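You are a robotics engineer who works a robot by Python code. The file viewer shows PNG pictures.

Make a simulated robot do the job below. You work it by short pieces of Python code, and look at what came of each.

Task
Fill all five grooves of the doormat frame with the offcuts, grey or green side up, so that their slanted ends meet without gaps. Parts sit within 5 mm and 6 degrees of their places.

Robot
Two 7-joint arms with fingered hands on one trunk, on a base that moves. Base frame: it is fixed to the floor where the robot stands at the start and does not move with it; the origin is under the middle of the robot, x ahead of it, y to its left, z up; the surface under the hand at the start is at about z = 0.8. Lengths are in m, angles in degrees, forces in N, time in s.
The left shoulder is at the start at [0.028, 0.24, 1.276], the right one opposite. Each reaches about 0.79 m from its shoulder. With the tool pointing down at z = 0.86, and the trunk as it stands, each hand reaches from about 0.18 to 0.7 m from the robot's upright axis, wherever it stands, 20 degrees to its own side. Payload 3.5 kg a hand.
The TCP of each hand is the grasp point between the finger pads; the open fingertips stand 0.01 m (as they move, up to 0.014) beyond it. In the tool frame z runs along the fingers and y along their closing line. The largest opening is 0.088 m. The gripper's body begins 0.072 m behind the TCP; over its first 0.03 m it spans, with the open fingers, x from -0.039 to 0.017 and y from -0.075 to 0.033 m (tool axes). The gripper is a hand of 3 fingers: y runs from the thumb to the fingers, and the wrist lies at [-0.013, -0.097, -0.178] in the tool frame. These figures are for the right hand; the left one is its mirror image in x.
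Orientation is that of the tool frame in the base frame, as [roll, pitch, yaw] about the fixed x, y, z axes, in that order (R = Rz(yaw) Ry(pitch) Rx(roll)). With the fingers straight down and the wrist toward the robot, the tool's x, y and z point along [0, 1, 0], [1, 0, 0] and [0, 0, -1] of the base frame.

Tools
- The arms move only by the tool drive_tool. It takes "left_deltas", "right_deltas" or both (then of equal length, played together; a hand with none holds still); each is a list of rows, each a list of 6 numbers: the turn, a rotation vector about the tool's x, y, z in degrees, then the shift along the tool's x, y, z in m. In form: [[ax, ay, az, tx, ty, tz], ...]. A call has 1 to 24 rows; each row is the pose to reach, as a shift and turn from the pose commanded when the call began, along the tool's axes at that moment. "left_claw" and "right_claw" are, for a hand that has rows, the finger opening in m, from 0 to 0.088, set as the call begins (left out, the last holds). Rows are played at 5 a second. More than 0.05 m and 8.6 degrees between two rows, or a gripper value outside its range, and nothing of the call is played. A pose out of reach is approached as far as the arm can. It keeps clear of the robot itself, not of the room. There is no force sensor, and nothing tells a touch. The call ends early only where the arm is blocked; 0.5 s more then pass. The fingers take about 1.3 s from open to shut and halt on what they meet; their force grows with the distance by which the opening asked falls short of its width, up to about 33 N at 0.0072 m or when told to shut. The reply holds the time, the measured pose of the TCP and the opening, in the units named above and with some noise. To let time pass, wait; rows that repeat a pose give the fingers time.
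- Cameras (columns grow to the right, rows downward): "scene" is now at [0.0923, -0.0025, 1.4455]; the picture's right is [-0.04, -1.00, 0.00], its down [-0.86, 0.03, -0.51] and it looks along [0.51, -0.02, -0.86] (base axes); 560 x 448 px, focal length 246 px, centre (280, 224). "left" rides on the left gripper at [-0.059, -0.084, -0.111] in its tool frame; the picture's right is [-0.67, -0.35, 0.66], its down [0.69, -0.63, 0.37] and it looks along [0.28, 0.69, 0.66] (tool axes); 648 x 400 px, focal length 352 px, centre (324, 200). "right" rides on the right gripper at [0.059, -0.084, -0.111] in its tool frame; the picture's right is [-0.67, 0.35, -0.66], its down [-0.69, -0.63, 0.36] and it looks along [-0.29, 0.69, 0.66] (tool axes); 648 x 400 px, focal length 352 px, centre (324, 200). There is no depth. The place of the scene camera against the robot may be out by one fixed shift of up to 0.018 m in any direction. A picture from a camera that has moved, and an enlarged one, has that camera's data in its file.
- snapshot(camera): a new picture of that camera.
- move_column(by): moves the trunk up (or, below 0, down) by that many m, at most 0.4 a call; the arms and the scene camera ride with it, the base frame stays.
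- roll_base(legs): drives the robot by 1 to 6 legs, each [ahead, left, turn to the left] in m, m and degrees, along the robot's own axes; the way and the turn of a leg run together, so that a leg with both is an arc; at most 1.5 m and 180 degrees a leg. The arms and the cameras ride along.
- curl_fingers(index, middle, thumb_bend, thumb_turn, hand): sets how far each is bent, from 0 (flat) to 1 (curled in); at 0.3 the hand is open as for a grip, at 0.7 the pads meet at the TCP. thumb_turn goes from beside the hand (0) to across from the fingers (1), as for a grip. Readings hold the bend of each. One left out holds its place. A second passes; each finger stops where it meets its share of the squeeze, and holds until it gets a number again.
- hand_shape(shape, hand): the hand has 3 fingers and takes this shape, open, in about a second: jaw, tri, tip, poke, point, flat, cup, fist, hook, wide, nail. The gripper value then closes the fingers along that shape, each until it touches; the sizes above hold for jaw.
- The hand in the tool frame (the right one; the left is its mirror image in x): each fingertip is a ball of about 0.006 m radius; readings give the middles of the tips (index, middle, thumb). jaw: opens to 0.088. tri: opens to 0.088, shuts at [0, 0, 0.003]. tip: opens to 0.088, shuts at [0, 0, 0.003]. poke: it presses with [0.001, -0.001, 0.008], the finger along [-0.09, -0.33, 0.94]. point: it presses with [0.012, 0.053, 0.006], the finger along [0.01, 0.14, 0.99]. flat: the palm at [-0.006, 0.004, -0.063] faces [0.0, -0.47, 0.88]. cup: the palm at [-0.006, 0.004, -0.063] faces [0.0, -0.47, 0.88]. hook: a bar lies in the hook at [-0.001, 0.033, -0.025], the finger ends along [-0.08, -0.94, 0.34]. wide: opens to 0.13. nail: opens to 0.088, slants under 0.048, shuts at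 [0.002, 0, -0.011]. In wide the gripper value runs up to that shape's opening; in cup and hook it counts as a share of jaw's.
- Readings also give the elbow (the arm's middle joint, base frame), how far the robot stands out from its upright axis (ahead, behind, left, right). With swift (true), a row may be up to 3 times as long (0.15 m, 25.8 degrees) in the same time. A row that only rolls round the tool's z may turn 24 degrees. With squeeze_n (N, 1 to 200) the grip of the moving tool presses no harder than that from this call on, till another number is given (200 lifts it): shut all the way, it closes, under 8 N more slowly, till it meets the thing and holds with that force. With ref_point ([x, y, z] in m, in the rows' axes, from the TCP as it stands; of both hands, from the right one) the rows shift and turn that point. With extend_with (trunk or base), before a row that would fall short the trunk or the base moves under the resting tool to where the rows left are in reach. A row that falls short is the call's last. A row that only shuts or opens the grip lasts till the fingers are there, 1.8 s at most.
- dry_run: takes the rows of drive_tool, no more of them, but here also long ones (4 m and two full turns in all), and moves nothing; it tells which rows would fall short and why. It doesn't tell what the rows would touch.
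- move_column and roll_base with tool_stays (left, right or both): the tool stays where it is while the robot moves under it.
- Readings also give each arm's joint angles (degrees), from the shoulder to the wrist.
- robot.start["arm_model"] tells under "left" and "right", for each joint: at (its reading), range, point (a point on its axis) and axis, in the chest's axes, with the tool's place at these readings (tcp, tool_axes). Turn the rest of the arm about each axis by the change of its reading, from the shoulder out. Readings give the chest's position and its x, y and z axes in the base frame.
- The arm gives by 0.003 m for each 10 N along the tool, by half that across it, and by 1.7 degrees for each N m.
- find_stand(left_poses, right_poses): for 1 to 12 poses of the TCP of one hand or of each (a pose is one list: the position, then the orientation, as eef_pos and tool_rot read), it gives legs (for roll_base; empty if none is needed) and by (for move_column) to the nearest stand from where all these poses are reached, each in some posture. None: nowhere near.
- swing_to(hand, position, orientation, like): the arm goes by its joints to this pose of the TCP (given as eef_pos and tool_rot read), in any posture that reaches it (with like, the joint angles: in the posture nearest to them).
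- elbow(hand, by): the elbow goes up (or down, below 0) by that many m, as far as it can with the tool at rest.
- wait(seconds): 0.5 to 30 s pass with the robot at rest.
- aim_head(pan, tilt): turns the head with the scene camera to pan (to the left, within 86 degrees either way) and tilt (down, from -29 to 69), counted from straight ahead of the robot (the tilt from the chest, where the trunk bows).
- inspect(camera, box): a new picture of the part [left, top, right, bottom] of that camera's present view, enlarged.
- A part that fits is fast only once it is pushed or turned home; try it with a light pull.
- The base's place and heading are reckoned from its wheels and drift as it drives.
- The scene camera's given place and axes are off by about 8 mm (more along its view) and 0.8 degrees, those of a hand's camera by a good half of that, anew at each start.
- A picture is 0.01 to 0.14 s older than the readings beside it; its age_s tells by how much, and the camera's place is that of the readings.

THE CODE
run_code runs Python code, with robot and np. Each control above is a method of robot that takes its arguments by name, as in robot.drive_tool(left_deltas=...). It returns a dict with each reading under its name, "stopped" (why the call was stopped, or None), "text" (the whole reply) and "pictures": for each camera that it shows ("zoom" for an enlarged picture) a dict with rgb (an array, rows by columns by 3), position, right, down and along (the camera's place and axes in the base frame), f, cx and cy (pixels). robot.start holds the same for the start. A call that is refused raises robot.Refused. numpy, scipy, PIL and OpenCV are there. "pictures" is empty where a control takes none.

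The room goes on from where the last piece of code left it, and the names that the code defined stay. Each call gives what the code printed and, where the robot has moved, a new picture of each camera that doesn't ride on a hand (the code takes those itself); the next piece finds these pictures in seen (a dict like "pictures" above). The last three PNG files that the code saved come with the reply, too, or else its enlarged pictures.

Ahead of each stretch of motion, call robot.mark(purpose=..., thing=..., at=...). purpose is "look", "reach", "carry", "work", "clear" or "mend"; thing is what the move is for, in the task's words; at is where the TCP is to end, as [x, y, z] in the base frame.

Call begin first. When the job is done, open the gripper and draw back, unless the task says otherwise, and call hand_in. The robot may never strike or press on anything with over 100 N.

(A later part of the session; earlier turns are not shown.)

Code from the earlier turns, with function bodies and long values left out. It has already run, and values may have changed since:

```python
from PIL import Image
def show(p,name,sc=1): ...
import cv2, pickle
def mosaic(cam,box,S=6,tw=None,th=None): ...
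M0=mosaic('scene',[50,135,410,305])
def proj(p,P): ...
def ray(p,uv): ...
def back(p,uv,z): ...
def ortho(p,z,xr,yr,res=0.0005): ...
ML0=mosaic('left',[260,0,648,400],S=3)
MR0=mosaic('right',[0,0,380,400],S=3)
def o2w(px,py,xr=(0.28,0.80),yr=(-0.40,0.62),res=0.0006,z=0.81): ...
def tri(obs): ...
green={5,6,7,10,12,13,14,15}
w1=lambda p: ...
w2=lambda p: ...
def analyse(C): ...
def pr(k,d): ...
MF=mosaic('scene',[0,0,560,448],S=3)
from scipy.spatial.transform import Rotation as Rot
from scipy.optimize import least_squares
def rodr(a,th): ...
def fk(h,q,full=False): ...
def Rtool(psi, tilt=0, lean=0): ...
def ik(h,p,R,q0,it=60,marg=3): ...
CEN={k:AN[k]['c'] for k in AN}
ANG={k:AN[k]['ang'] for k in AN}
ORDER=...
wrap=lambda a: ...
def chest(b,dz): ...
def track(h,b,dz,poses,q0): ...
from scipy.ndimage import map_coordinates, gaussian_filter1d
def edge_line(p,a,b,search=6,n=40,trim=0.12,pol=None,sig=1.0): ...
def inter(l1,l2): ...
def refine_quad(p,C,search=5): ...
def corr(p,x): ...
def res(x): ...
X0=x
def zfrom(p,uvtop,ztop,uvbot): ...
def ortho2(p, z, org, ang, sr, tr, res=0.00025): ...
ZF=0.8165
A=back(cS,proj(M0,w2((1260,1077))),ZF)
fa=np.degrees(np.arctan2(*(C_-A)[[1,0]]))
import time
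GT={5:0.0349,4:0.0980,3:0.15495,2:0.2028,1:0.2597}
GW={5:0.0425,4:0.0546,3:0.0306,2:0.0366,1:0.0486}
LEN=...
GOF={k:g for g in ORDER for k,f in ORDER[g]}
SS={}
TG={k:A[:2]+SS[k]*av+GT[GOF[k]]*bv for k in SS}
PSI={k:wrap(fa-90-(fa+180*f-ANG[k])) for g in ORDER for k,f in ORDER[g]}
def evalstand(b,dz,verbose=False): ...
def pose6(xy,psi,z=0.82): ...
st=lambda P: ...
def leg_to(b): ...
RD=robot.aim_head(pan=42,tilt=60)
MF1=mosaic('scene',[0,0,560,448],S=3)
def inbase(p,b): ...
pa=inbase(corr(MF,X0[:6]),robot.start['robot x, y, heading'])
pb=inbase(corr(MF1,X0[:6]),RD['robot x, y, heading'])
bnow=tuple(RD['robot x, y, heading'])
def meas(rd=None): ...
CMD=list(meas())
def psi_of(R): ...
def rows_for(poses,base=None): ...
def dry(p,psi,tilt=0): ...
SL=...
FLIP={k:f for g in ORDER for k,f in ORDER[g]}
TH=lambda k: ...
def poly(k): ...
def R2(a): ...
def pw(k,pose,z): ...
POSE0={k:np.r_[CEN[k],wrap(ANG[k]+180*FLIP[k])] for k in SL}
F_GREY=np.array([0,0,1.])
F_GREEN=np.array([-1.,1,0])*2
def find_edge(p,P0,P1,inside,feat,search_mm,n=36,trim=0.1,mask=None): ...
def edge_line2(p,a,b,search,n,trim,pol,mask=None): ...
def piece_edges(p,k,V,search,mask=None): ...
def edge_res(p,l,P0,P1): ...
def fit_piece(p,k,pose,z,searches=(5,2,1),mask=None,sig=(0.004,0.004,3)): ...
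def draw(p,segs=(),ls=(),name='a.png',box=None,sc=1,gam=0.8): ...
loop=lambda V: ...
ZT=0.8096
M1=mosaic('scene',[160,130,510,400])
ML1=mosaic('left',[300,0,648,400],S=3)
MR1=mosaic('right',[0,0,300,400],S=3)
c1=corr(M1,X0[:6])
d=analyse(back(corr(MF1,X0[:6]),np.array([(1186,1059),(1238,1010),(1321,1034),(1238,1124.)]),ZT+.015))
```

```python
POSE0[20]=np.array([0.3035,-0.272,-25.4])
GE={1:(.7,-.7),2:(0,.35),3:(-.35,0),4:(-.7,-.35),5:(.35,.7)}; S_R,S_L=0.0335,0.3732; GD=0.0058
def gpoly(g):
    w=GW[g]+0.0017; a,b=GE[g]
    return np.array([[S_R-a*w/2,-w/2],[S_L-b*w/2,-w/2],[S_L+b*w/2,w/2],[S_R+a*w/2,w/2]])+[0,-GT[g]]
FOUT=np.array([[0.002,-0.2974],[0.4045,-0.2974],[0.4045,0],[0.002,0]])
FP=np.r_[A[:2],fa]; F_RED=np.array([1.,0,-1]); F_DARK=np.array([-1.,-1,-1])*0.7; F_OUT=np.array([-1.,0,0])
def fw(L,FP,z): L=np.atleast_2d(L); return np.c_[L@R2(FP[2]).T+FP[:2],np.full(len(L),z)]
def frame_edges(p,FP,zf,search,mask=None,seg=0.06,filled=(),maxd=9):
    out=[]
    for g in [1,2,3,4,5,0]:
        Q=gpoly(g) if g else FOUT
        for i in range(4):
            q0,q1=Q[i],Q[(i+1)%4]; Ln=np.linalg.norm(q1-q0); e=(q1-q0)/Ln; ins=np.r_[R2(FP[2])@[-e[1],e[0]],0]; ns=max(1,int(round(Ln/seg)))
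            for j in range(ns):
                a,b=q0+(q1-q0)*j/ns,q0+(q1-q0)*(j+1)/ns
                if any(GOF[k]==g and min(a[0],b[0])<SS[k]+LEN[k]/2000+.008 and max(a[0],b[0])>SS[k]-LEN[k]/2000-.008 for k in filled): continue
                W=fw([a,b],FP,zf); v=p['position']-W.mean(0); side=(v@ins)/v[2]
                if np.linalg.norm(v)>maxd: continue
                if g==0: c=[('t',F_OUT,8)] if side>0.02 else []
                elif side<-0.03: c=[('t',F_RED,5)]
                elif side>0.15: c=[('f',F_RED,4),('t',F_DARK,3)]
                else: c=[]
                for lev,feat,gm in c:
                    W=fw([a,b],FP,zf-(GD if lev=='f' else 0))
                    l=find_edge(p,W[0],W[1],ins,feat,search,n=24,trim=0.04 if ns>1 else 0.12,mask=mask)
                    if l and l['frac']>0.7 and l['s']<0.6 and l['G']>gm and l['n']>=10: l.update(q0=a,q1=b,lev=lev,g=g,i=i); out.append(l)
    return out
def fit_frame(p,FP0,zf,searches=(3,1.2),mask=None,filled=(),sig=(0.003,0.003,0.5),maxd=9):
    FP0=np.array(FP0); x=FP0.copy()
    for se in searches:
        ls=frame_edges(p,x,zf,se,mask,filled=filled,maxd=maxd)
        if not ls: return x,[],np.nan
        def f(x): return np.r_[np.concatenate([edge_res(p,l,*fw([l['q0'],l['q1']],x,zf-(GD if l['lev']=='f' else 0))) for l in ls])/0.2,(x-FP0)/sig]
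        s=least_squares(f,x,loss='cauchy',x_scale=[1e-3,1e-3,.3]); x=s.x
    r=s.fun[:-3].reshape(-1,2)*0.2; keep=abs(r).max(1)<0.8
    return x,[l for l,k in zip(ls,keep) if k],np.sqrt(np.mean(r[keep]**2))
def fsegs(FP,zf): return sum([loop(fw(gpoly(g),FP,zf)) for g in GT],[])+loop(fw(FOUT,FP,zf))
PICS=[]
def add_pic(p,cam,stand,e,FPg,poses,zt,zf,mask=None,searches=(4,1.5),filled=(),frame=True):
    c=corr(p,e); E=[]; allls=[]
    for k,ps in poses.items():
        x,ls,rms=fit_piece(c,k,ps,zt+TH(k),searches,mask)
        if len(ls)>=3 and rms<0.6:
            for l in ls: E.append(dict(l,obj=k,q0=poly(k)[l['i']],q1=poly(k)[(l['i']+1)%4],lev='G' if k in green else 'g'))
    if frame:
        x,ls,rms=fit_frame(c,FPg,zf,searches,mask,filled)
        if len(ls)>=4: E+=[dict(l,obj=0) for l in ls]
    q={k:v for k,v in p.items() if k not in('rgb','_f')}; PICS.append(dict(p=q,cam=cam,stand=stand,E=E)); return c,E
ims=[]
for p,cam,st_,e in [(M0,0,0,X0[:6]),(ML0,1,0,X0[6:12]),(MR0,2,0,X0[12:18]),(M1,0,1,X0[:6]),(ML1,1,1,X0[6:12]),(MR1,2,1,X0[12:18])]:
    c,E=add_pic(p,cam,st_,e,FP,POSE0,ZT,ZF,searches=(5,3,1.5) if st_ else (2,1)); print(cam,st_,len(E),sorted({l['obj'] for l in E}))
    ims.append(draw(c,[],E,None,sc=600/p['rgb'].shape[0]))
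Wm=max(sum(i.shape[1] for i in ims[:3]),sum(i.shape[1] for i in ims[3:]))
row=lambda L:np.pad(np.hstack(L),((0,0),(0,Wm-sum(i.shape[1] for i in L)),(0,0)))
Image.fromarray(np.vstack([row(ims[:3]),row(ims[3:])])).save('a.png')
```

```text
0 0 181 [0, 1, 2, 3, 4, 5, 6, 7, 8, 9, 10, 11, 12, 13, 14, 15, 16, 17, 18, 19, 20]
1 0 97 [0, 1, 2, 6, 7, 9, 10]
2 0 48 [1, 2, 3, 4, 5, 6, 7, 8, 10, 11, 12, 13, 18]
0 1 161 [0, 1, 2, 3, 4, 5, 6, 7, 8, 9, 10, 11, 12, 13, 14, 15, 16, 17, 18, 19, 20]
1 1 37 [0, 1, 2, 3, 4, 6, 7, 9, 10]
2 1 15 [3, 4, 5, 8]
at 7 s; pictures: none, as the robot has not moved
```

```python
from scipy.sparse import lil_matrix
# state: mounts 3x6, scene shift 3, zt,thg,thG,zf,gd, scale, dw_g,dw_G,dwF, objects 21x3, stands, per-picture 6
ST=dict(e=X0[:18].reshape(3,6).copy(),sh=np.zeros(3),z=np.array([ZT,.015,.0103,ZF,GD]),sc=np.zeros(4),obj=np.array([FP]+[POSE0[k] for k in range(1,21)]),stand=np.zeros((4,3)))
HEAD={0:0.2,1:-13.3}; CUR=1
def cam_of(p,cam,stand,S=None):
    S=S or ST; c=corr(p,S['e'][cam])
    if cam==0: c['position']=c['position']+Rot.from_euler('z',HEAD[stand],degrees=True).as_matrix()@S['sh']
    return c
def run_ba(verbose=True):
    global ZT,ZF,GD
    names=['e','sh','z','sc','obj','stand']; shp=[ST[n].shape for n in names]; sz=[ST[n].size for n in names]; n0=sum(sz)
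    x0=np.r_[np.concatenate([ST[n].ravel() for n in names]),np.concatenate([P.get('d',np.zeros(6)) for P in PICS])]
    pre=[]
    for P in PICS:
        E=P['E']; li={'g':0,'G':1,'t':2,'f':3}
        pre.append(dict(o=np.array([l['obj'] for l in E]),q0=np.array([l['q0'] for l in E]),q1=np.array([l['q1'] for l in E]),lev=np.array([li[l['lev']] for l in E]),uv=np.array([[l['a'],l['b']] for l in E]),sg=np.array([np.hypot(0.1 if l['lev']!='G' else 0.25,0.35/l['ppm']) for l in E])*1e-3))
    def unpack(x):
        S={};i=0
        for n,s_,z_ in zip(names,shp,sz): S[n]=x[i:i+z_].reshape(s_); i+=z_
        return S,x[n0:].reshape(-1,6)
    ob0=ST['obj'].copy()
    def f(x):
        S,D=unpack(x); zt,tg,tG,zf,gd=S['z']; zl=np.array([zt+tg,zt+tG,zf,zf-gd]); r=[]
        for P,q,d in zip(PICS,pre,D):
            c=corr(cam_of(P['p'],P['cam'],P['stand'],S),d)
            W=back(c,q['uv'],zl[q['lev']][:,None,None])[...,:2]
            if P['stand']!=CUR: o=S['stand'][P['stand']]; W=(W-[0.5,0.1])@R2(o[2]).T+[0.5,0.1]+o[:2]
            O=S['obj'][q['o']]; a=np.radians(O[:,2])[:,None]; W=W-O[:,None,:2]
            Lc=np.stack([W[...,0]*np.cos(a)+W[...,1]*np.sin(a),-W[...,0]*np.sin(a)+W[...,1]*np.cos(a)],-1)/(1+S['sc'][0])
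            e=q['q1']-q['q0']; e/=np.linalg.norm(e,axis=1)[:,None]; nn=np.stack([-e[:,1],e[:,0]],-1)
            dd=((Lc-q['q0'][:,None])*nn[:,None]).sum(-1)+np.r_[S['sc'][1:3],0,0][q['lev']][:,None]
            r.append((dd/q['sg'][:,None]).ravel())
        r+=[(S['e']/np.array([[.006]*3+[.01]*3,[.003]*3+[.006]*3,[.003]*3+[.006]*3])).ravel(),S['sh']/.008,(S['z'][1:]-[.015,.0103,zt+.007,.0058])/[.0005,.0007,.003,.0005],S['sc']/[.01,.0003,.0004,.001],((S['obj']-ob0)/[.05,.05,20]).ravel(),(S['stand']/[.006,.006,.6]).ravel(),(D/([.0003]*3+[.001]*3)).ravel()]
        return np.concatenate(r)
    xs=np.r_[np.full(18+3+5+4,1e-3),np.tile([1e-3,1e-3,.3],21+len(ST['stand'])),np.full(6*len(PICS),3e-4)]
    nE=sum(2*len(q['o']) for q in pre); x=x0
    for it in range(6):
        r=f(x); J=np.stack([(f(x+np.eye(len(x))[i]*xs[i]*1e-3)-r)/1e-3 for i in range(len(x))],1) if it in(0,3) else J
        w=np.ones(len(r)); w[:nE]=1/np.sqrt(1+(r[:nE]/2)**2); x=x-xs*np.linalg.lstsq(J*w[:,None],r*w,rcond=None)[0]
    S,D=unpack(x); sd=unpack(xs*np.sqrt(np.diag(np.linalg.inv((J*w[:,None]).T@(J*w[:,None])))))[0]
    for n in names: ST[n]=S[n].copy()
    for P,d in zip(PICS,D): P['d']=d.copy()
    ZT,ZF,GD=ST['z'][0],ST['z'][3],ST['z'][4]
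    if verbose:
        print('median r',np.median(abs(f(x)[:nE]))); k6=[1e3]*3+[57.3]*3
        print('e',np.round(S['e']*k6,2),'sdL',np.round(sd['e'][1]*k6,2)); print('sh',np.round(S['sh']*1e3,1),'z',np.round(S['z'],4),np.round(sd['z'],4),'sc',np.round(S['sc'],5)); print('stand',np.round(S['stand'][:3],4),'frame',np.round(S['obj'][0],4),np.round(sd['obj'][0],4)); print('D',np.round(D*k6,2))
t=time.time(); run_ba(); print(time.time()-t); print(np.round(ST['obj'],4))
```

```text
median r 0.29352018123394374
e [[ 0.31  2.26 -3.18 -0.29 -0.25  0.82]
 [ 0.62 -0.4   0.04 -0.11  0.4  -0.19]
 [-0.41 -0.12 -0.22  0.15 -0.1  -0.1 ]] sdL [2.22 2.21 2.11 0.14 0.09 0.14]
sh [-1.2  2.6  2.6] z [0.8083 0.0149 0.0105 0.8151 0.0061] [0.0035 0.0004 0.0004 0.0035 0.0001] sc [ 2.63e-03 -1.00e-05  6.00e-05 -0.00e+00]
stand [[ 0.0019 -0.0036 -0.1873]
 [ 0.      0.     -0.    ]
 [ 0.      0.     -0.    ]] frame [ 0.3402  0.1831 81.6469] [0.0023 0.0029 0.2117]
D [[-0.01  0.01  0.    0.03  0.   -0.01]
 [ 0.07 -0.04  0.42 -0.02  0.   -0.03]
 [ 0.1   0.13 -0.33  0.03 -0.01 -0.  ]
 [ 0.01 -0.01 -0.01 -0.03 -0.    0.02]
 [-0.07  0.04 -0.42  0.01  0.01  0.02]
 [-0.11 -0.13  0.33 -0.02  0.   -0.  ]]
2.1750011444091797
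[[ 3.402000e-01  1.831000e-01  8.164690e+01]
 [ 7.108000e-01  6.670000e-02 -3.312400e+00]
 [ 6.941000e-01 -1.800000e-03  1.494311e+02]
 [ 6.980000e-01 -1.068000e-01 -8.413510e+01]
 [ 6.372000e-01 -1.985000e-01  1.705463e+02]
 [ 6.689000e-01 -3.018000e-01 -8.618450e+01]
 [ 6.110000e-01  3.790000e-02  8.136390e+01]
 [ 6.171000e-01 -6.550000e-02 -6.804800e+00]
 [ 5.548000e-01 -2.751000e-01  1.415701e+02]
 [ 5.399000e-01  8.580000e-02 -9.435600e+00]
 [ 5.292000e-01  2.070000e-02  1.705449e+02]
 [ 4.832000e-01 -6.290000e-02  5.009100e+00]
 [ 4.967000e-01 -1.751000e-01  1.704795e+02]
 [ 4.260000e-01 -2.669000e-01  7.792920e+01]
 [ 3.995000e-01  1.093000e-01 -9.445400e+00]
 [ 3.889000e-01  4.410000e-02 -9.449100e+00]
 [ 3.779000e-01 -2.110000e-02  1.705876e+02]
 [ 3.506000e-01 -8.820000e-02 -1.781257e+02]
 [ 3.562000e-01 -1.517000e-01 -9.405500e+00]
 [ 3.308000e-01 -2.047000e-01 -4.291300e+00]
 [ 3.037000e-01 -2.713000e-01 -2.473360e+01]]
at 7 s; pictures: none, as the robot has not moved
```

```python
from scipy.interpolate import BSpline
CS=np.r_[CMD[0],psi_of(CMD[1]),0.0]   # commanded state x,y,z,psi,tilt
def spose(s): return s[:3].copy(),Rtool(s[3],s[4])
def path(ctrl,v0=0.25,v1=0.2,acc=0.3):
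    ctrl=np.array(ctrl,float); n=len(ctrl); k=min(2,n-1)
    kn=np.r_[[0]*k,np.linspace(0,1,n-k+1),[1]*k]; U=np.linspace(0,1,600); Q=BSpline(kn,ctrl,k)(U)
    d=np.diff(Q,axis=0); ds=np.maximum(np.linalg.norm(d[:,:3],axis=1)/0.047,np.hypot(d[:,3],d[:,4])/8.2)+1e-9; s=np.r_[0,np.cumsum(ds)]
    m=(s[1:]+s[:-1])/2; v=np.minimum(1,np.minimum(np.sqrt(v0**2+2*acc*m),np.sqrt(v1**2+2*acc*(s[-1]-m)))); T=np.r_[0,np.cumsum(ds/v)]
    N=max(1,int(np.ceil(T[-1]))); tt=np.linspace(0,T[-1],N+1)[1:]
    return np.stack([np.interp(tt,T,Q[:,i]) for i in range(5)],1)
LOG=[]
def play(states,claw=None,squeeze=None,check=True,quiet=False):
    global CS,CMD,RD
    states=list(states)
    while states:
        ch=states[:24]; states=states[24:]; rows=rows_for([spose(s) for s in ch])
        if check:
            t=robot.dry_run(left_deltas=rows)['text']
            if not t.startswith('every row'): raise RuntimeError(t)
        kw={}
        if claw is not None: kw['left_claw']=float(claw)
        if squeeze is not None: kw['squeeze_n']=squeeze
        RD=robot.drive_tool(left_deltas=rows,**kw); claw=squeeze=None
        CS=np.array(ch[-1],float); CMD=list(spose(CS)); p,R=meas()
        LOG.append((CS.copy(),{k:v for k,v in RD.items() if k not in('pictures','text')}))
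        if RD['stopped'] or 'short' in RD['text']:
            print(RD['text']); CMD=[p,R]; CS=np.r_[p,psi_of(R),CS[4]]; raise RuntimeError('stopped')
    if not quiet: print('t',RD['time_s'],'at',RD['left_eef_pos'],'err mm',np.round((p-CMD[0])*1e3,1),'deg',np.round(np.degrees(Rot.from_matrix(R@CMD[1].T).as_rotvec()),2),'open',RD['left_opening'],'q',RD['left_joint angles'],'elb',RD['left_elbow'],'chest z',RD['chest position'][2])
def handpic(S=2): return mosaic('left',[0,0,648,400],S=S)
k=14; ps=ST['obj'][k]
tgt=np.r_[ps[:2],0.875,ps[2]-90,0]
robot.mark(purpose='reach',thing='green offcut',at=[ps[0],ps[1],0.82])
pth=path([CS,np.r_[tgt[:2],0.95,tgt[3:]],tgt]); print(len(pth))
play(pth,claw=0.046)
print(RD['left_fingertips'],RD['left_bend'])
H1=handpic(); c=cam_of(H1,1,1)
draw(c,sum([loop(pw(j,ST['obj'][j],ZT+TH(j))) for j in range(1,21)],[]),name='a.png')
```

```text
13
t 10.9 at [0.3984, 0.1086, 0.8773] err mm [-1.1 -0.7  2.3] deg [ 0.07 -0.21  0.05] open 0.0455 q [-9.4, 13.7, 8.3, 120.2, 104.1, -133.5, -27.3] elb [0.1511, 0.244, 0.9842] chest z 1.2746
[[-0.005, 0.0291, 0.0031], [0.0097, 0.0291, 0.0032], [0.0002, -0.0299, 0.002]] [0.49, 0.49, 0.5, 1.0]
at 11 s; pictures: scene, a.png
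```

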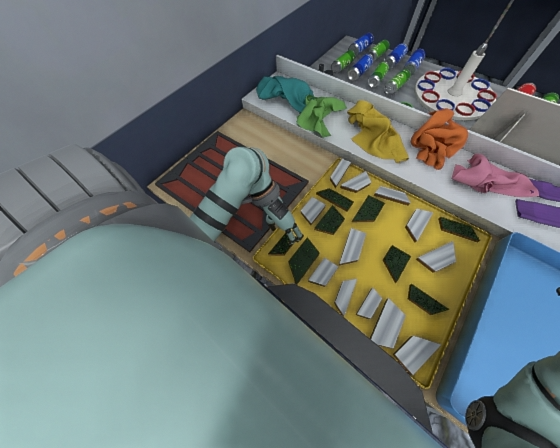

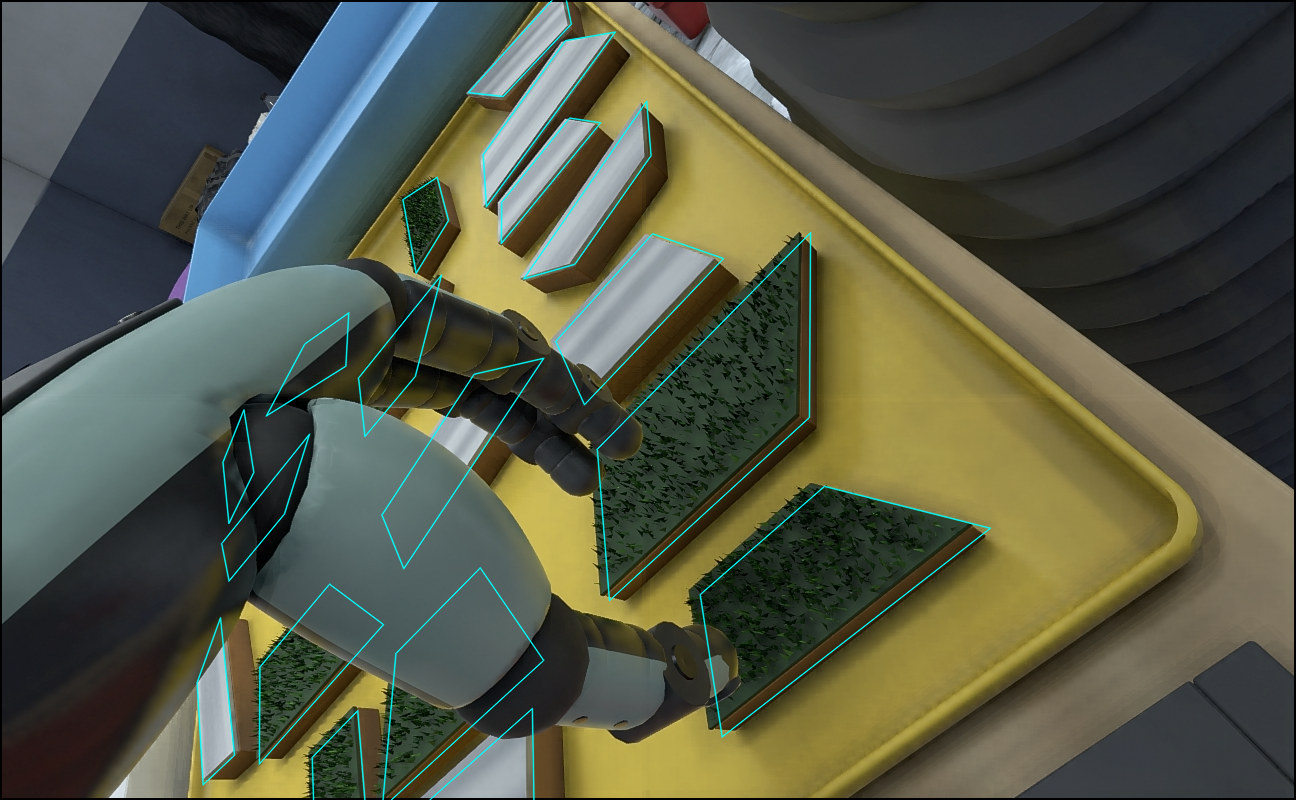

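```python
def camR(p): return Rot.from_matrix(np.stack([p['right'],p['down'],p['along']],1)).as_matrix()
def mount(p,rd):
    pp,R=meas(rd); return R.T@(p['position']-pp),Rot.from_matrix(R.T@camR(p)).as_rotvec()
print(mount(ML0,robot.start)); print(mount(H1,RD)); print(H1['position'],H1['age_s'])
HM=[(0,385),(60,350),(175,290),(260,265),(350,250),(400,265),(460,290),(535,305),(560,345),(615,375),(660,430),(640,470),(600,510),(540,490),(490,450),(500,490),(560,580),(640,610),(720,610),(755,660),(740,715),(620,760),(520,750),(450,725),(250,620),(150,810),(0,810)]
def hmask(p,HMp=None):
    m=np.zeros(p['rgb'].shape[:2],'uint8'); k=p['f']/703.0
    cv2.fillPoly(m,[np.rint((np.array(HMp or HM)-[648,400])*k+[p['cx'],p['cy']]).astype('int32')],1); return m>0
c,E=add_pic(H1,1,1,ST['e'][1],ST['obj'][0],{j:ST['obj'][j] for j in (13,14,15,16,17,18,19,20)},ZT,ZF,mask=hmask(H1),searches=(5,3,1.5),frame=False)
print(len(E),sorted({l['obj'] for l in E}))
M2=mosaic('scene',[140,125,340,300]); 
run_ba()
c=corr(cam_of(H1,1,1),PICS[-1]['d'])
im=draw(c,sum([loop(pw(j,ST['obj'][j],ZT+TH(j))) for j in (13,14,15,16,17,18,19,20)],[]),E,name=None)
def tips_draw(im,c,rd,sc=1,org=(0,0)):
    pp,R=meas(rd)
    for t_ in rd['left_fingertips']:
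        X=pp+R@t_; u=(proj(c,X)-org)*sc; r_=0.006*c['f']/((X-c['position'])@c['along'])*sc
        cv2.circle(im,(int(u[0]*16),int(u[1]*16)),int(r_*16),(255,255,0),1,cv2.LINE_AA,4)
tips_draw(im,c,RD); Image.fromarray(im).save('a.png')
c2=cam_of(M2,0,1); im=draw(c2,fsegs(ST['obj'][0],ZF),name=None); tips_draw(im,c2,RD); Image.fromarray(im).save('b.png')
```

```text
(array([-0.05864295, -0.08459812, -0.11179782]), array([-0.7270157 , -0.81401343, -2.28456737]))
(array([-0.05802655, -0.08489172, -0.11195524]), array([-0.72340328, -0.8191561 , -2.28364067]))
[0.3546 0.2017 0.9892] 0.013
22 [14, 16, 17, 18, 19, 20]
median r 0.29578454509604446
e [[ 0.46  2.6  -3.04 -0.28 -0.25  0.83]
 [ 2.53 -2.05 -0.91 -0.12  0.35 -0.19]
 [ 0.55  1.1  -0.06  0.15 -0.09 -0.1 ]] sdL [1.42 0.9  1.44 0.13 0.08 0.13]
sh [-0.5  0.8  2.1] z [0.8096 0.0149 0.0105 0.8164 0.0061] [0.0023 0.0004 0.0004 0.0022 0.    ] sc [-6.e-04 -1.e-05  6.e-05 -0.e+00]
stand [[ 0.0018 -0.004  -0.2028]
 [-0.     -0.     -0.    ]
 [-0.     -0.     -0.    ]] frame [ 0.3398  0.1802 81.6341] [0.0005 0.0006 0.1872]
D [[-0.01  0.01  0.01  0.03 -0.   -0.02]
 [ 0.08 -0.03  0.43 -0.01  0.04 -0.03]
 [ 0.1   0.13 -0.33  0.03 -0.01 -0.  ]
 [ 0.01 -0.01 -0.01 -0.03 -0.    0.02]
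 [-0.05  0.02 -0.39  0.03  0.04  0.04]
 [-0.1  -0.12  0.33 -0.03  0.01  0.  ]
 [ 0.   -0.01 -0.05 -0.02 -0.06 -0.01]]
at 11 s; pictures: a.png, b.png
```

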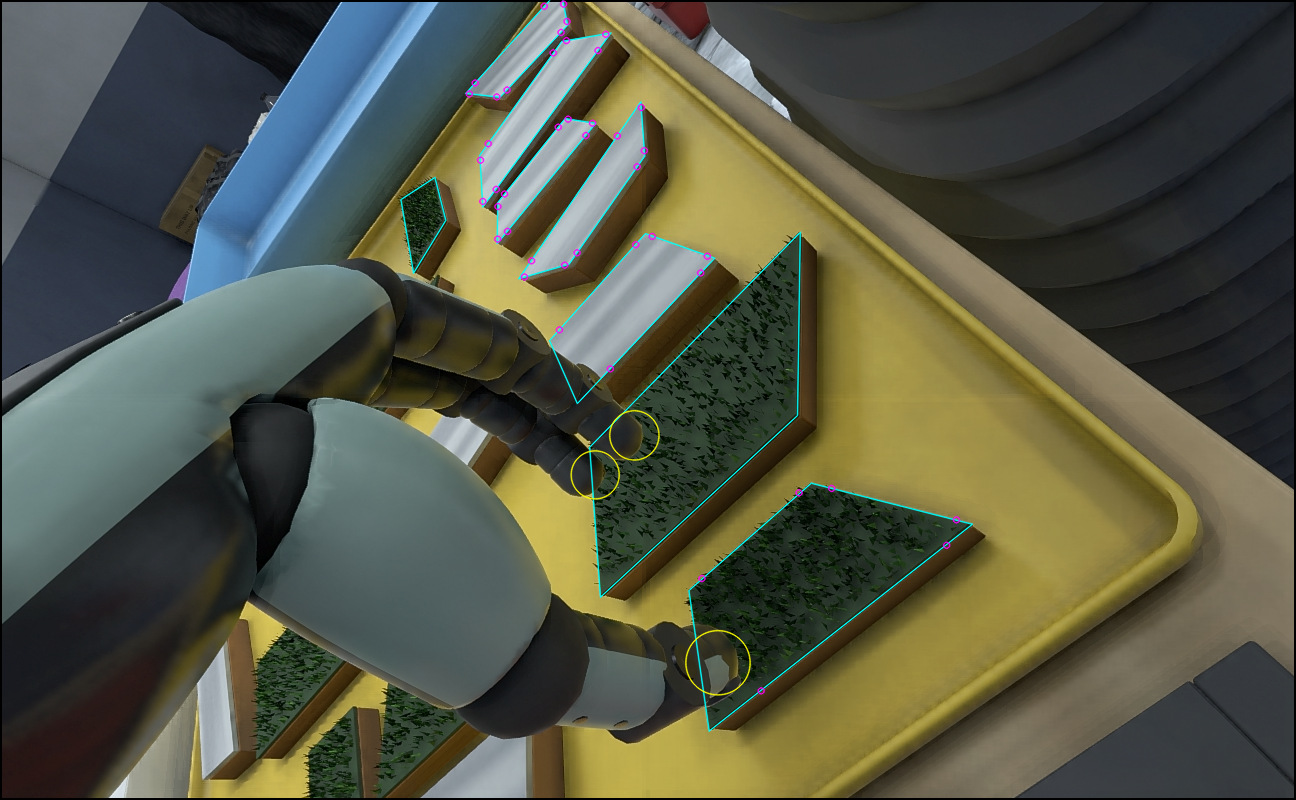

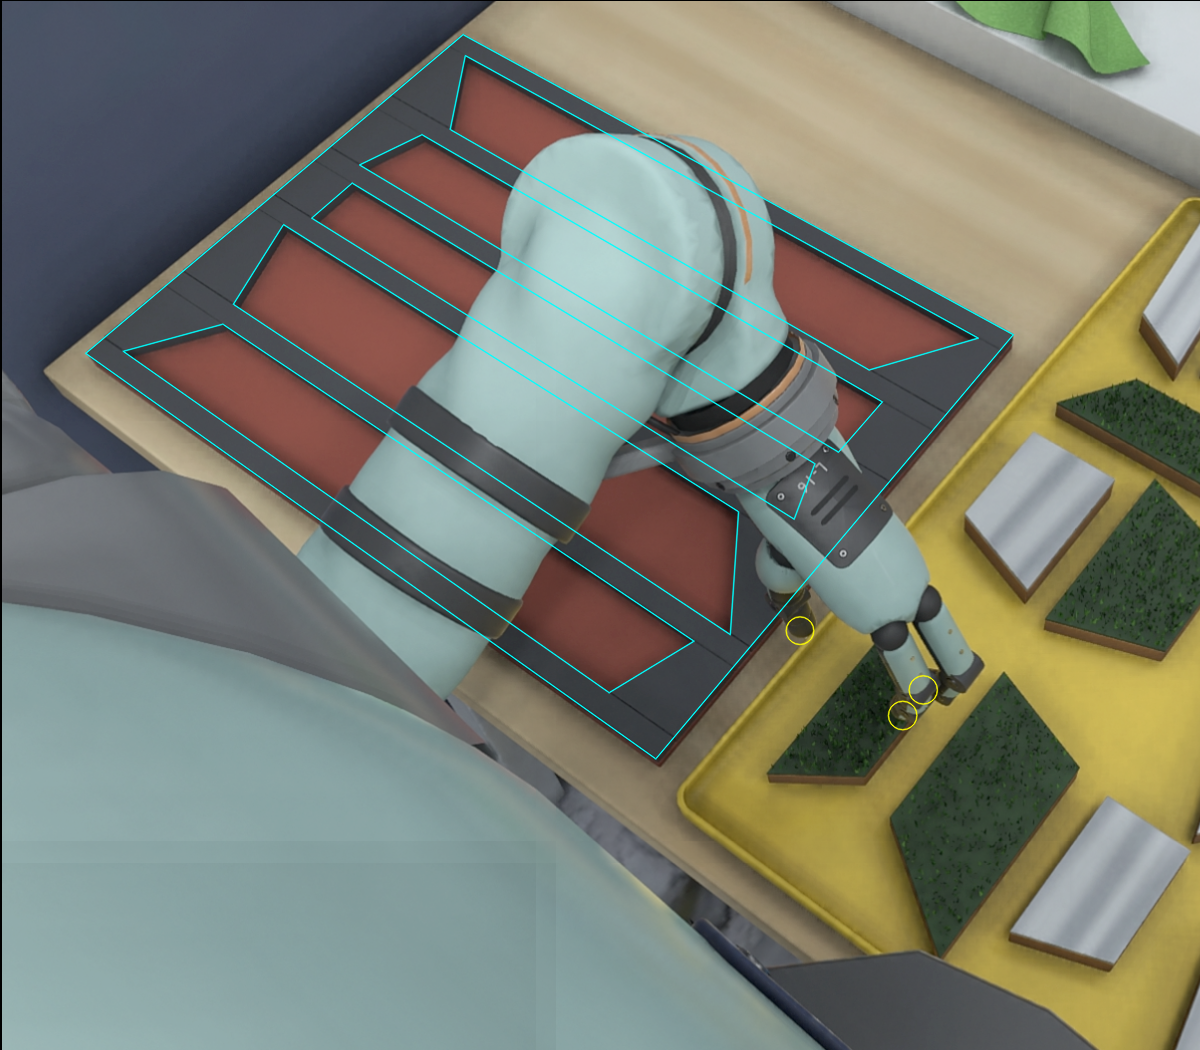

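```python
MT=np.array([-0.0587,-0.0844,-0.1116]); MR_=Rot.from_rotvec(mount(ML0,robot.start)[1]).as_matrix()
RD1=dict(left_eef_pos=[0.53325,0.0875,1.1027],left_tool_rot=[-179.9,0.1,76.8]); print(mount(ML1,RD1))
m0,m1=mount(ML0,robot.start),mount(ML1,RD1); MT=(m0[0]+m1[0])/2; MR_=Rot.from_rotvec((m0[1]+m1[1])/2).as_matrix()
def tool_from(p):
    R=camR(p)@MR_.T; return p['position']-R@MT,R
def tool_err(p):
    pp,R=tool_from(p); return np.round((pp-CMD[0])*1e3,2),np.round(np.degrees(Rot.from_matrix(R@CMD[1].T).as_rotvec()),2)
print(tool_err(H1))
Z=mosaic('left',[230,150,410,390],S=5); c=corr(cam_of(Z,1,1),PICS[-1]['d'])
def tips_draw2(im,c,p,tips,sc=1,org=(0,0)):
    pp,R=tool_from(p)
    for t_ in tips:
        X=pp+R@t_; u=(proj(c,X)-org)*sc; r_=0.006*c['f']/((X-c['position'])@c['along'])*sc
        cv2.circle(im,(int(u[0]*16),int(u[1]*16)),int(r_*16),(255,255,0),1,cv2.LINE_AA,4)
im=draw(c,name=None,gam=0.55); tips_draw2(im,c,Z,RD['left_fingertips']); Image.fromarray(im).save('a.png')
z=robot.inspect(camera='scene',box=[255,205,325,261])['pictures']['zoom']; c2=cam_of(z,0,1)
im=draw(c2,name=None,sc=2,gam=0.65); tips_draw2(im,c2,Z,RD['left_fingertips'],2); Image.fromarray(im).save('b.png')
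```

```text
(array([-0.05863893, -0.08339784, -0.11175244]), array([-0.7256968 , -0.81754138, -2.28294766]))
(array([-0.83, -0.14,  2.46]), array([ 0.  , -0.05, -0.03]))
at 11 s; pictures: a.png, b.png
```

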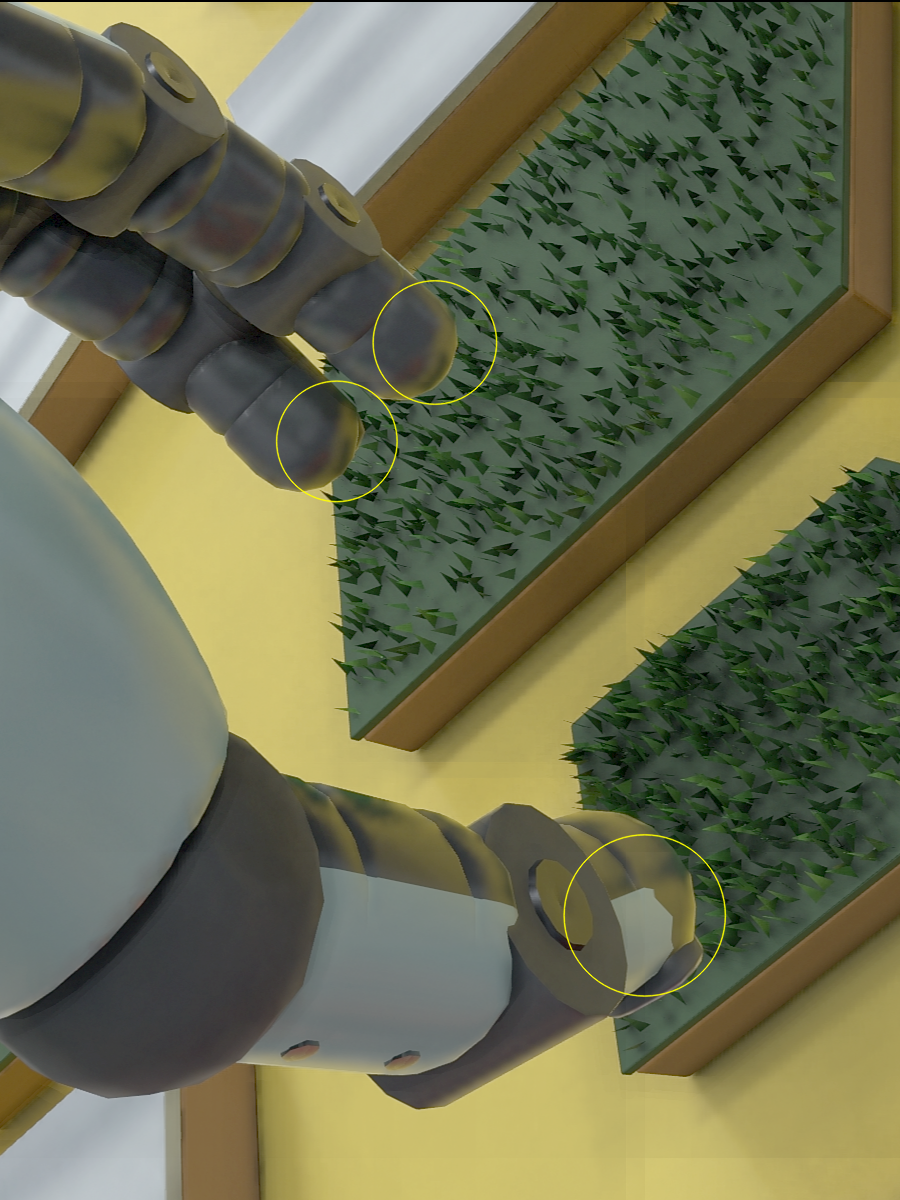

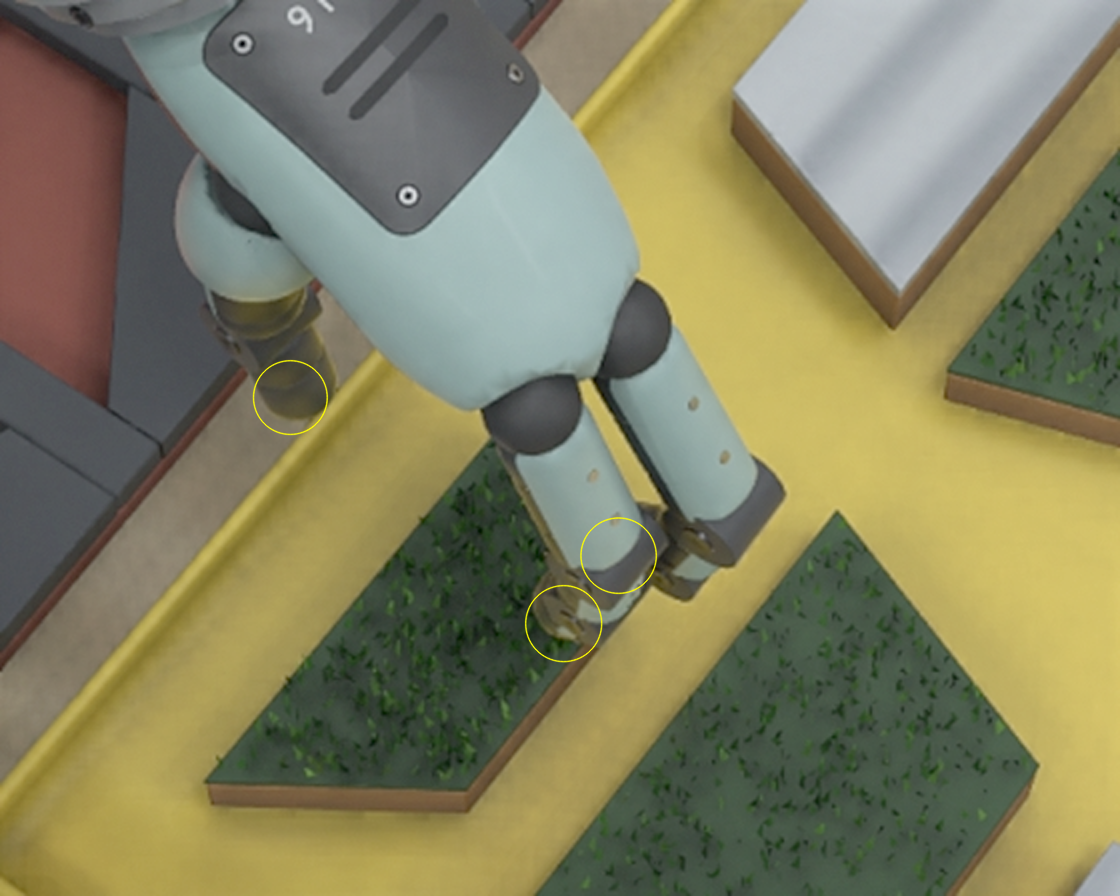

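```python
LAY={'g':0.002,'G':0.0015}; THK={'g':0.0149,'G':0.0105}
KIND=lambda k:'G' if k in green else 'g'
TH=lambda k:THK[KIND(k)]
def lev_h(lev): return 0.0 if lev=='b' else THK[lev[0]]-(LAY[lev[0]] if len(lev)>1 else 0)
def T_of(pose,z): return np.r_[pose[:2],z],Rot.from_euler('z',pose[2],degrees=True).as_matrix()
def pl(T,q,h): q=np.atleast_2d(q); return np.c_[q,np.full(len(q),h)]@T[1].T+T[0]
def piece_edges(p,k,T,search,mask=None,bottom=False):
    out=[]; Q=poly(k); K=KIND(k)
    for i in range(4):
        q0,q1=Q[i],Q[(i+1)%4]; e=(q1-q0)/np.linalg.norm(q1-q0); ins=T[1]@[-e[1],e[0],0]
        v=p['position']-pl(T,(q0+q1)/2,TH(k))[0]; side=-(v@ins)/(v@T[1][:,2])
        if side>0.06: c=[(K+'l',F_GREEN if K=='G' else np.array([-1.,0,1]),3)]+([('b',np.array([-1.,-1,0])*0.7,5)] if bottom and side>0.3 else [])
        else: c=[(K,F_GREEN if K=='G' else F_GREY,3 if K=='G' else 7)]
        for lev,feat,gm in c:
            W=pl(T,[q0,q1],lev_h(lev)); l=find_edge(p,W[0],W[1],ins,feat,search if lev!='b' else min(search,1.5),n=48,trim=0.06,mask=mask)
            if l and l['frac']>(0.4 if lev=='G' else 0.55) and l['s']<1.2 and l['G']>gm: l.update(i=i,q0=q0,q1=q1,lev=lev); out.append(l)
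    return out
def l_res(p,l,T): return edge_res(p,l,*pl(T,[l['q0'],l['q1']],lev_h(l['lev'])))
l_sig=lambda l:0.35 if l['lev'] in('G','b') else 0.15
def fit_piece(p,k,pose,zb,searches=(5,2,1),mask=None,sig=(0.004,0.004,3),bottom=False):
    pose0=np.array(pose,float); pose=pose0.copy(); ls=[]
    for se in searches:
        ls=piece_edges(p,k,T_of(pose,zb),se,mask,bottom and se==searches[-1])
        if not ls: return pose,[],np.nan
        def f(x): T=T_of(x,zb); return np.r_[np.concatenate([l_res(p,l,T)/l_sig(l) for l in ls]),(x-pose0)/sig]
        s=least_squares(f,pose,loss='soft_l1',x_scale=[1e-3,1e-3,1]); pose=s.x
    T=T_of(pose,zb); ls=[l for l in ls if abs(l_res(p,l,T)).max()<1.2]
    return pose,ls,np.sqrt(np.mean([l_res(p,l,T)**2 for l in ls])) if ls else np.nan
def add_pic(p,cam,stand,ks,mask=None,searches=(3,1.2),filled=(),frame=True):
    c=cam_of(p,cam,stand); E=[]
    def tr(ps):
        if stand==CUR: return ps
        o=ST['stand'][stand]; return np.r_[R2(-o[2])@(ps[:2]-[0.5,0.1]-o[:2])+[0.5,0.1],ps[2]-o[2]]
    for k in ks:
        x,ls,rms=fit_piece(c,k,tr(ST['obj'][k]),ZT,searches,mask,bottom=True)
        if len({l['i'] for l in ls})>=3 and rms<0.6: E+=[dict(l,obj=k) for l in ls]
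    if frame:
        x,ls,rms=fit_frame(c,tr(ST['obj'][0]),ZF,searches,mask,filled)
        if len(ls)>=4: E+=[dict(l,obj=0) for l in ls]
    q={k:v for k,v in p.items() if k not in('rgb','_f')}; PICS.append(dict(p=q,cam=cam,stand=stand,E=E)); return c,E
ST['z']=np.r_[ST['z'][:5],0.002,0.0015]
def run_ba(verbose=True):
    global ZT,ZF,GD
    names=['e','sh','z','sc','obj','stand']; shp=[ST[n].shape for n in names]; sz=[ST[n].size for n in names]; n0=sum(sz)
    x0=np.r_[np.concatenate([ST[n].ravel() for n in names]),np.concatenate([P.get('d',np.zeros(6)) for P in PICS])]
    pre=[]; li={'g':0,'G':1,'t':2,'f':3,'gl':4,'Gl':5,'b':6}
    for P in PICS:
        E=P['E']
        pre.append(dict(o=np.array([l['obj'] for l in E]),q0=np.array([l['q0'] for l in E]),q1=np.array([l['q1'] for l in E]),lev=np.array([li[l['lev']] for l in E]),uv=np.array([[l['a'],l['b']] for l in E]),sg=np.array([np.hypot(0.25 if l['lev'] in('G','b') else 0.08,0.35/l['ppm']) for l in E])*1e-3))
    def unpack(x):
        S={};i=0
        for n,s_,z_ in zip(names,shp,sz): S[n]=x[i:i+z_].reshape(s_); i+=z_
        return S,x[n0:].reshape(-1,6)
    ob0=ST['obj'].copy()
    def f(x):
        S,D=unpack(x); zt,tg,tG,zf,gd,lg,lG=S['z']; zl=np.array([zt+tg,zt+tG,zf,zf-gd,zt+tg-lg,zt+tG-lG,zt]); r=[]
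        for P,q,d in zip(PICS,pre,D):
            c=corr(cam_of(P['p'],P['cam'],P['stand'],S),d)
            W=back(c,q['uv'],zl[q['lev']][:,None,None])[...,:2]
            if P['stand']!=CUR: o=S['stand'][P['stand']]; W=(W-[0.5,0.1])@R2(o[2]).T+[0.5,0.1]+o[:2]
            O=S['obj'][q['o']]; a=np.radians(O[:,2])[:,None]; W=W-O[:,None,:2]
            Lc=np.stack([W[...,0]*np.cos(a)+W[...,1]*np.sin(a),-W[...,0]*np.sin(a)+W[...,1]*np.cos(a)],-1)/(1+S['sc'][0])
            e=q['q1']-q['q0']; e/=np.linalg.norm(e,axis=1)[:,None]; nn=np.stack([-e[:,1],e[:,0]],-1)
            dd=((Lc-q['q0'][:,None])*nn[:,None]).sum(-1)+np.where(q['o']>0,np.where(abs(nn[:,1])>0.99,S['sc'][1],S['sc'][2]),0)[:,None]
            r.append((dd/q['sg'][:,None]).ravel())
        r+=[(S['e']/np.array([[.006]*3+[.01]*3,[.003]*3+[.006]*3,[.003]*3+[.006]*3])).ravel(),S['sh']/.008,(S['z'][1:]-[.015,.0105,zt+.007,.006,.002,.002])/[.002,.002,.003,.0005,.001,.001],S['sc']/[.01,.0005,.0005,.001],((S['obj']-ob0)/[.05,.05,20]).ravel(),(S['stand']/[.006,.006,.6]).ravel(),(D/([.0003]*3+[.001]*3)).ravel()]
        return np.concatenate(r)
    xs=np.r_[np.full(18+3+7+4,1e-3),np.tile([1e-3,1e-3,.3],21+len(ST['stand'])),np.full(6*len(PICS),3e-4)]
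    nE=sum(2*len(q['o']) for q in pre); x=x0
    for it in range(6):
        r=f(x); J=np.stack([(f(x+np.eye(len(x))[i]*xs[i]*1e-3)-r)/1e-3 for i in range(len(x))],1) if it in(0,3) else J
        w=np.ones(len(r)); w[:nE]=1/np.sqrt(1+(r[:nE]/2)**2); x=x-xs*np.linalg.lstsq(J*w[:,None],r*w,rcond=None)[0]
    S,D=unpack(x); sd=unpack(xs*np.sqrt(np.diag(np.linalg.inv((J*w[:,None]).T@(J*w[:,None])))))[0]
    for n in names: ST[n]=S[n].copy()
    for P,d in zip(PICS,D): P['d']=d.copy()
    ZT,THK['g'],THK['G'],ZF,GD,LAY['g'],LAY['G']=ST['z']
    if verbose:
        print('median r',np.median(abs(f(x)[:nE]))); k6=[1e3]*3+[57.3]*3
        print('e',np.round(S['e']*k6,2),'sdL',np.round(sd['e'][1]*k6,2)); print('sh',np.round(S['sh']*1e3,1),'z',np.round(S['z'],4),np.round(sd['z'],4),'sc',np.round(S['sc'],5)); print('stand',np.round(S['stand'][:3],4),'frame',np.round(S['obj'][0],4),np.round(sd['obj'][0],4)); print('D',np.round(D[-3:]*k6,2))
np.set_printoptions(suppress=True,linewidth=200)
PICS=[]
for p,cam,st_ in [(M0,0,0),(ML0,1,0),(MR0,2,0),(M1,0,1),(ML1,1,1),(MR1,2,1)]: add_pic(p,cam,st_,range(1,21),searches=(2,1.2))
add_pic(M2,0,1,[]); c,E=add_pic(H1,1,1,(13,14,15,16,17,18,19,20),mask=hmask(H1),frame=False)
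print([len(P['E']) for P in PICS]); run_ba(); draw(c,[],E)
```

```text
[198, 100, 61, 177, 41, 17, 63, 22]
median r 0.3021071935074392
e [[ 0.53  2.71 -3.05 -0.27 -0.26  0.83]
 [ 2.21 -2.   -0.87 -0.11  0.39 -0.2 ]
 [ 0.82  1.83  0.03  0.2  -0.12 -0.06]] sdL [1.41 0.9  1.43 0.13 0.08 0.13]
sh [-0.8  0.4  2. ] z [0.8082 0.0164 0.0121 0.8159 0.0062 0.0021 0.0011] [0.0022 0.0001 0.0001 0.0022 0.     0.0001 0.0001] sc [ 0.00063 -0.00011 -0.0002  -0.     ]
stand [[ 0.0018 -0.0039 -0.1783]
 [ 0.     -0.      0.    ]
 [ 0.      0.      0.    ]] frame [ 0.3397  0.1802 81.6505] [0.0004 0.0006 0.1864]
D [[-0.03 -0.03  0.33 -0.01 -0.    0.  ]
 [-0.13  0.02  0.02 -0.02  0.01  0.  ]
 [-0.01 -0.01 -0.06 -0.03 -0.07 -0.01]]
at 11 s; pictures: a.png
```

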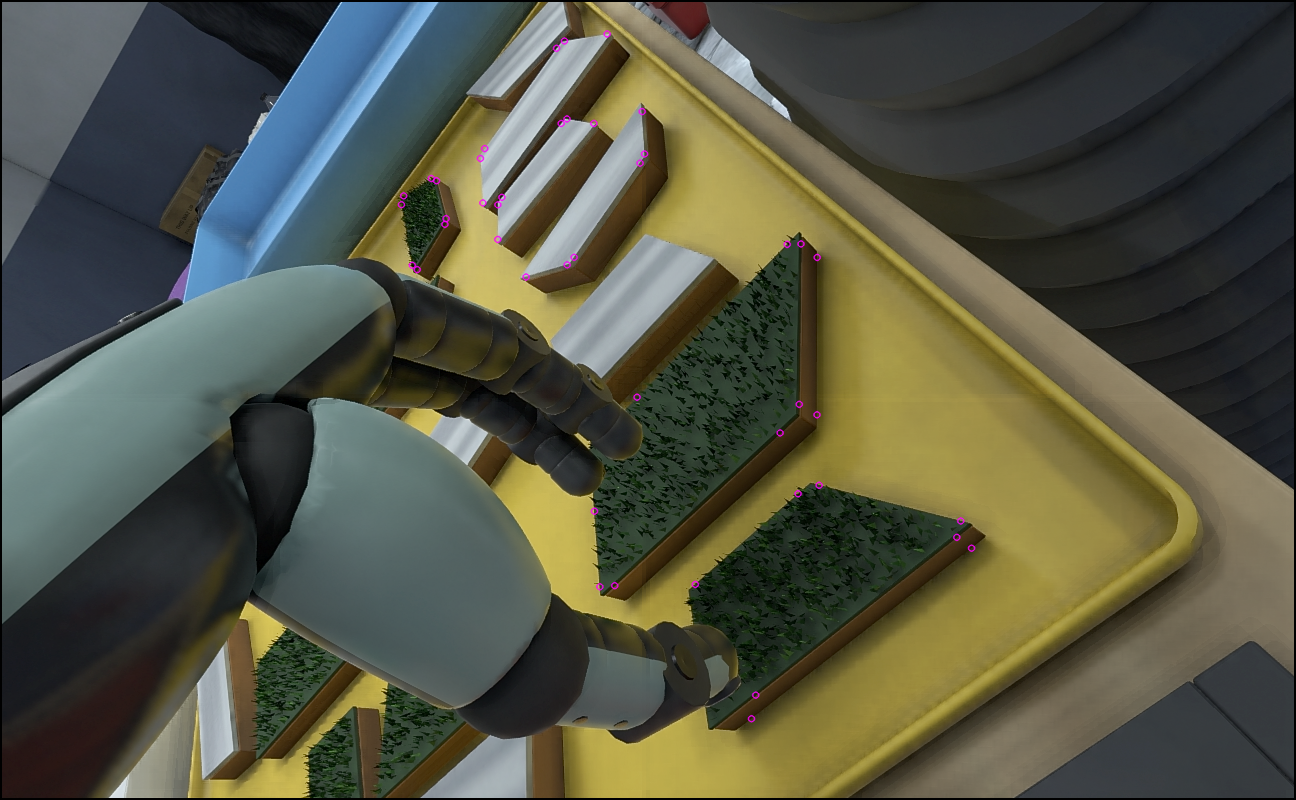

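```python
def actual():
    p=robot.snapshot(camera='left')['pictures']['left']; return tool_from(p)
def offs():
    pp,R=actual(); return np.r_[pp-CMD[0],wrap(psi_of(R)-CS[3]),0]
k=14; ps=ST['obj'][k]; o=offs(); print(o,ps)
tgt=np.r_[ps[:2],0.8160,ps[2]-90,0]-o
play(path([CS,np.r_[tgt[:2],0.85,tgt[3:]],tgt],v1=0.05,acc=0.12))
H2=handpic(); print(tool_err(H2),tool_from(H2)[0],RD['left_fingertips'])
c=cam_of(H2,1,1); x,ls,rms=fit_piece(c,k,ps,ZT,(3,1.2),hmask(H2),bottom=True); print(x-ps,rms,[(l['i'],l['lev']) for l in ls])
im=draw(c,loop(pw(k,ps,ZT+TH(k))),ls,name=None,gam=0.65); tips_draw2(im,c,H2,RD['left_fingertips']); Image.fromarray(im).save('a.png')
```

```text
[-0.00083016 -0.00014206  0.00245771 -0.02947093  0.        ] [ 0.39890317  0.1065831  -9.460008  ]
t 12.3 at [0.3981, 0.1073, 0.8193] err mm [-1.6  0.6  5.8] deg [-0.64 -0.2   0.03] open 0.0453 q [-10.9, 14.3, 4.5, 109.8, 92.6, -117.4, -44.6] elb [0.1442, 0.2488, 0.9844] chest z 1.2745
(array([-2.46, -0.3 ,  5.63]), array([-0.64, -0.  , -0.08])) [0.39727105 0.10642522 0.81917088] [[-0.005, 0.0291, 0.0031], [0.0097, 0.0291, 0.0032], [0.0002, -0.0299, 0.002]]
[-0.00123053  0.00002107 -0.04294894] 0.12446532326671368 [(0, 'G'), (2, 'Gl'), (3, 'G')]
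at 12 s; pictures: scene, a.png
```

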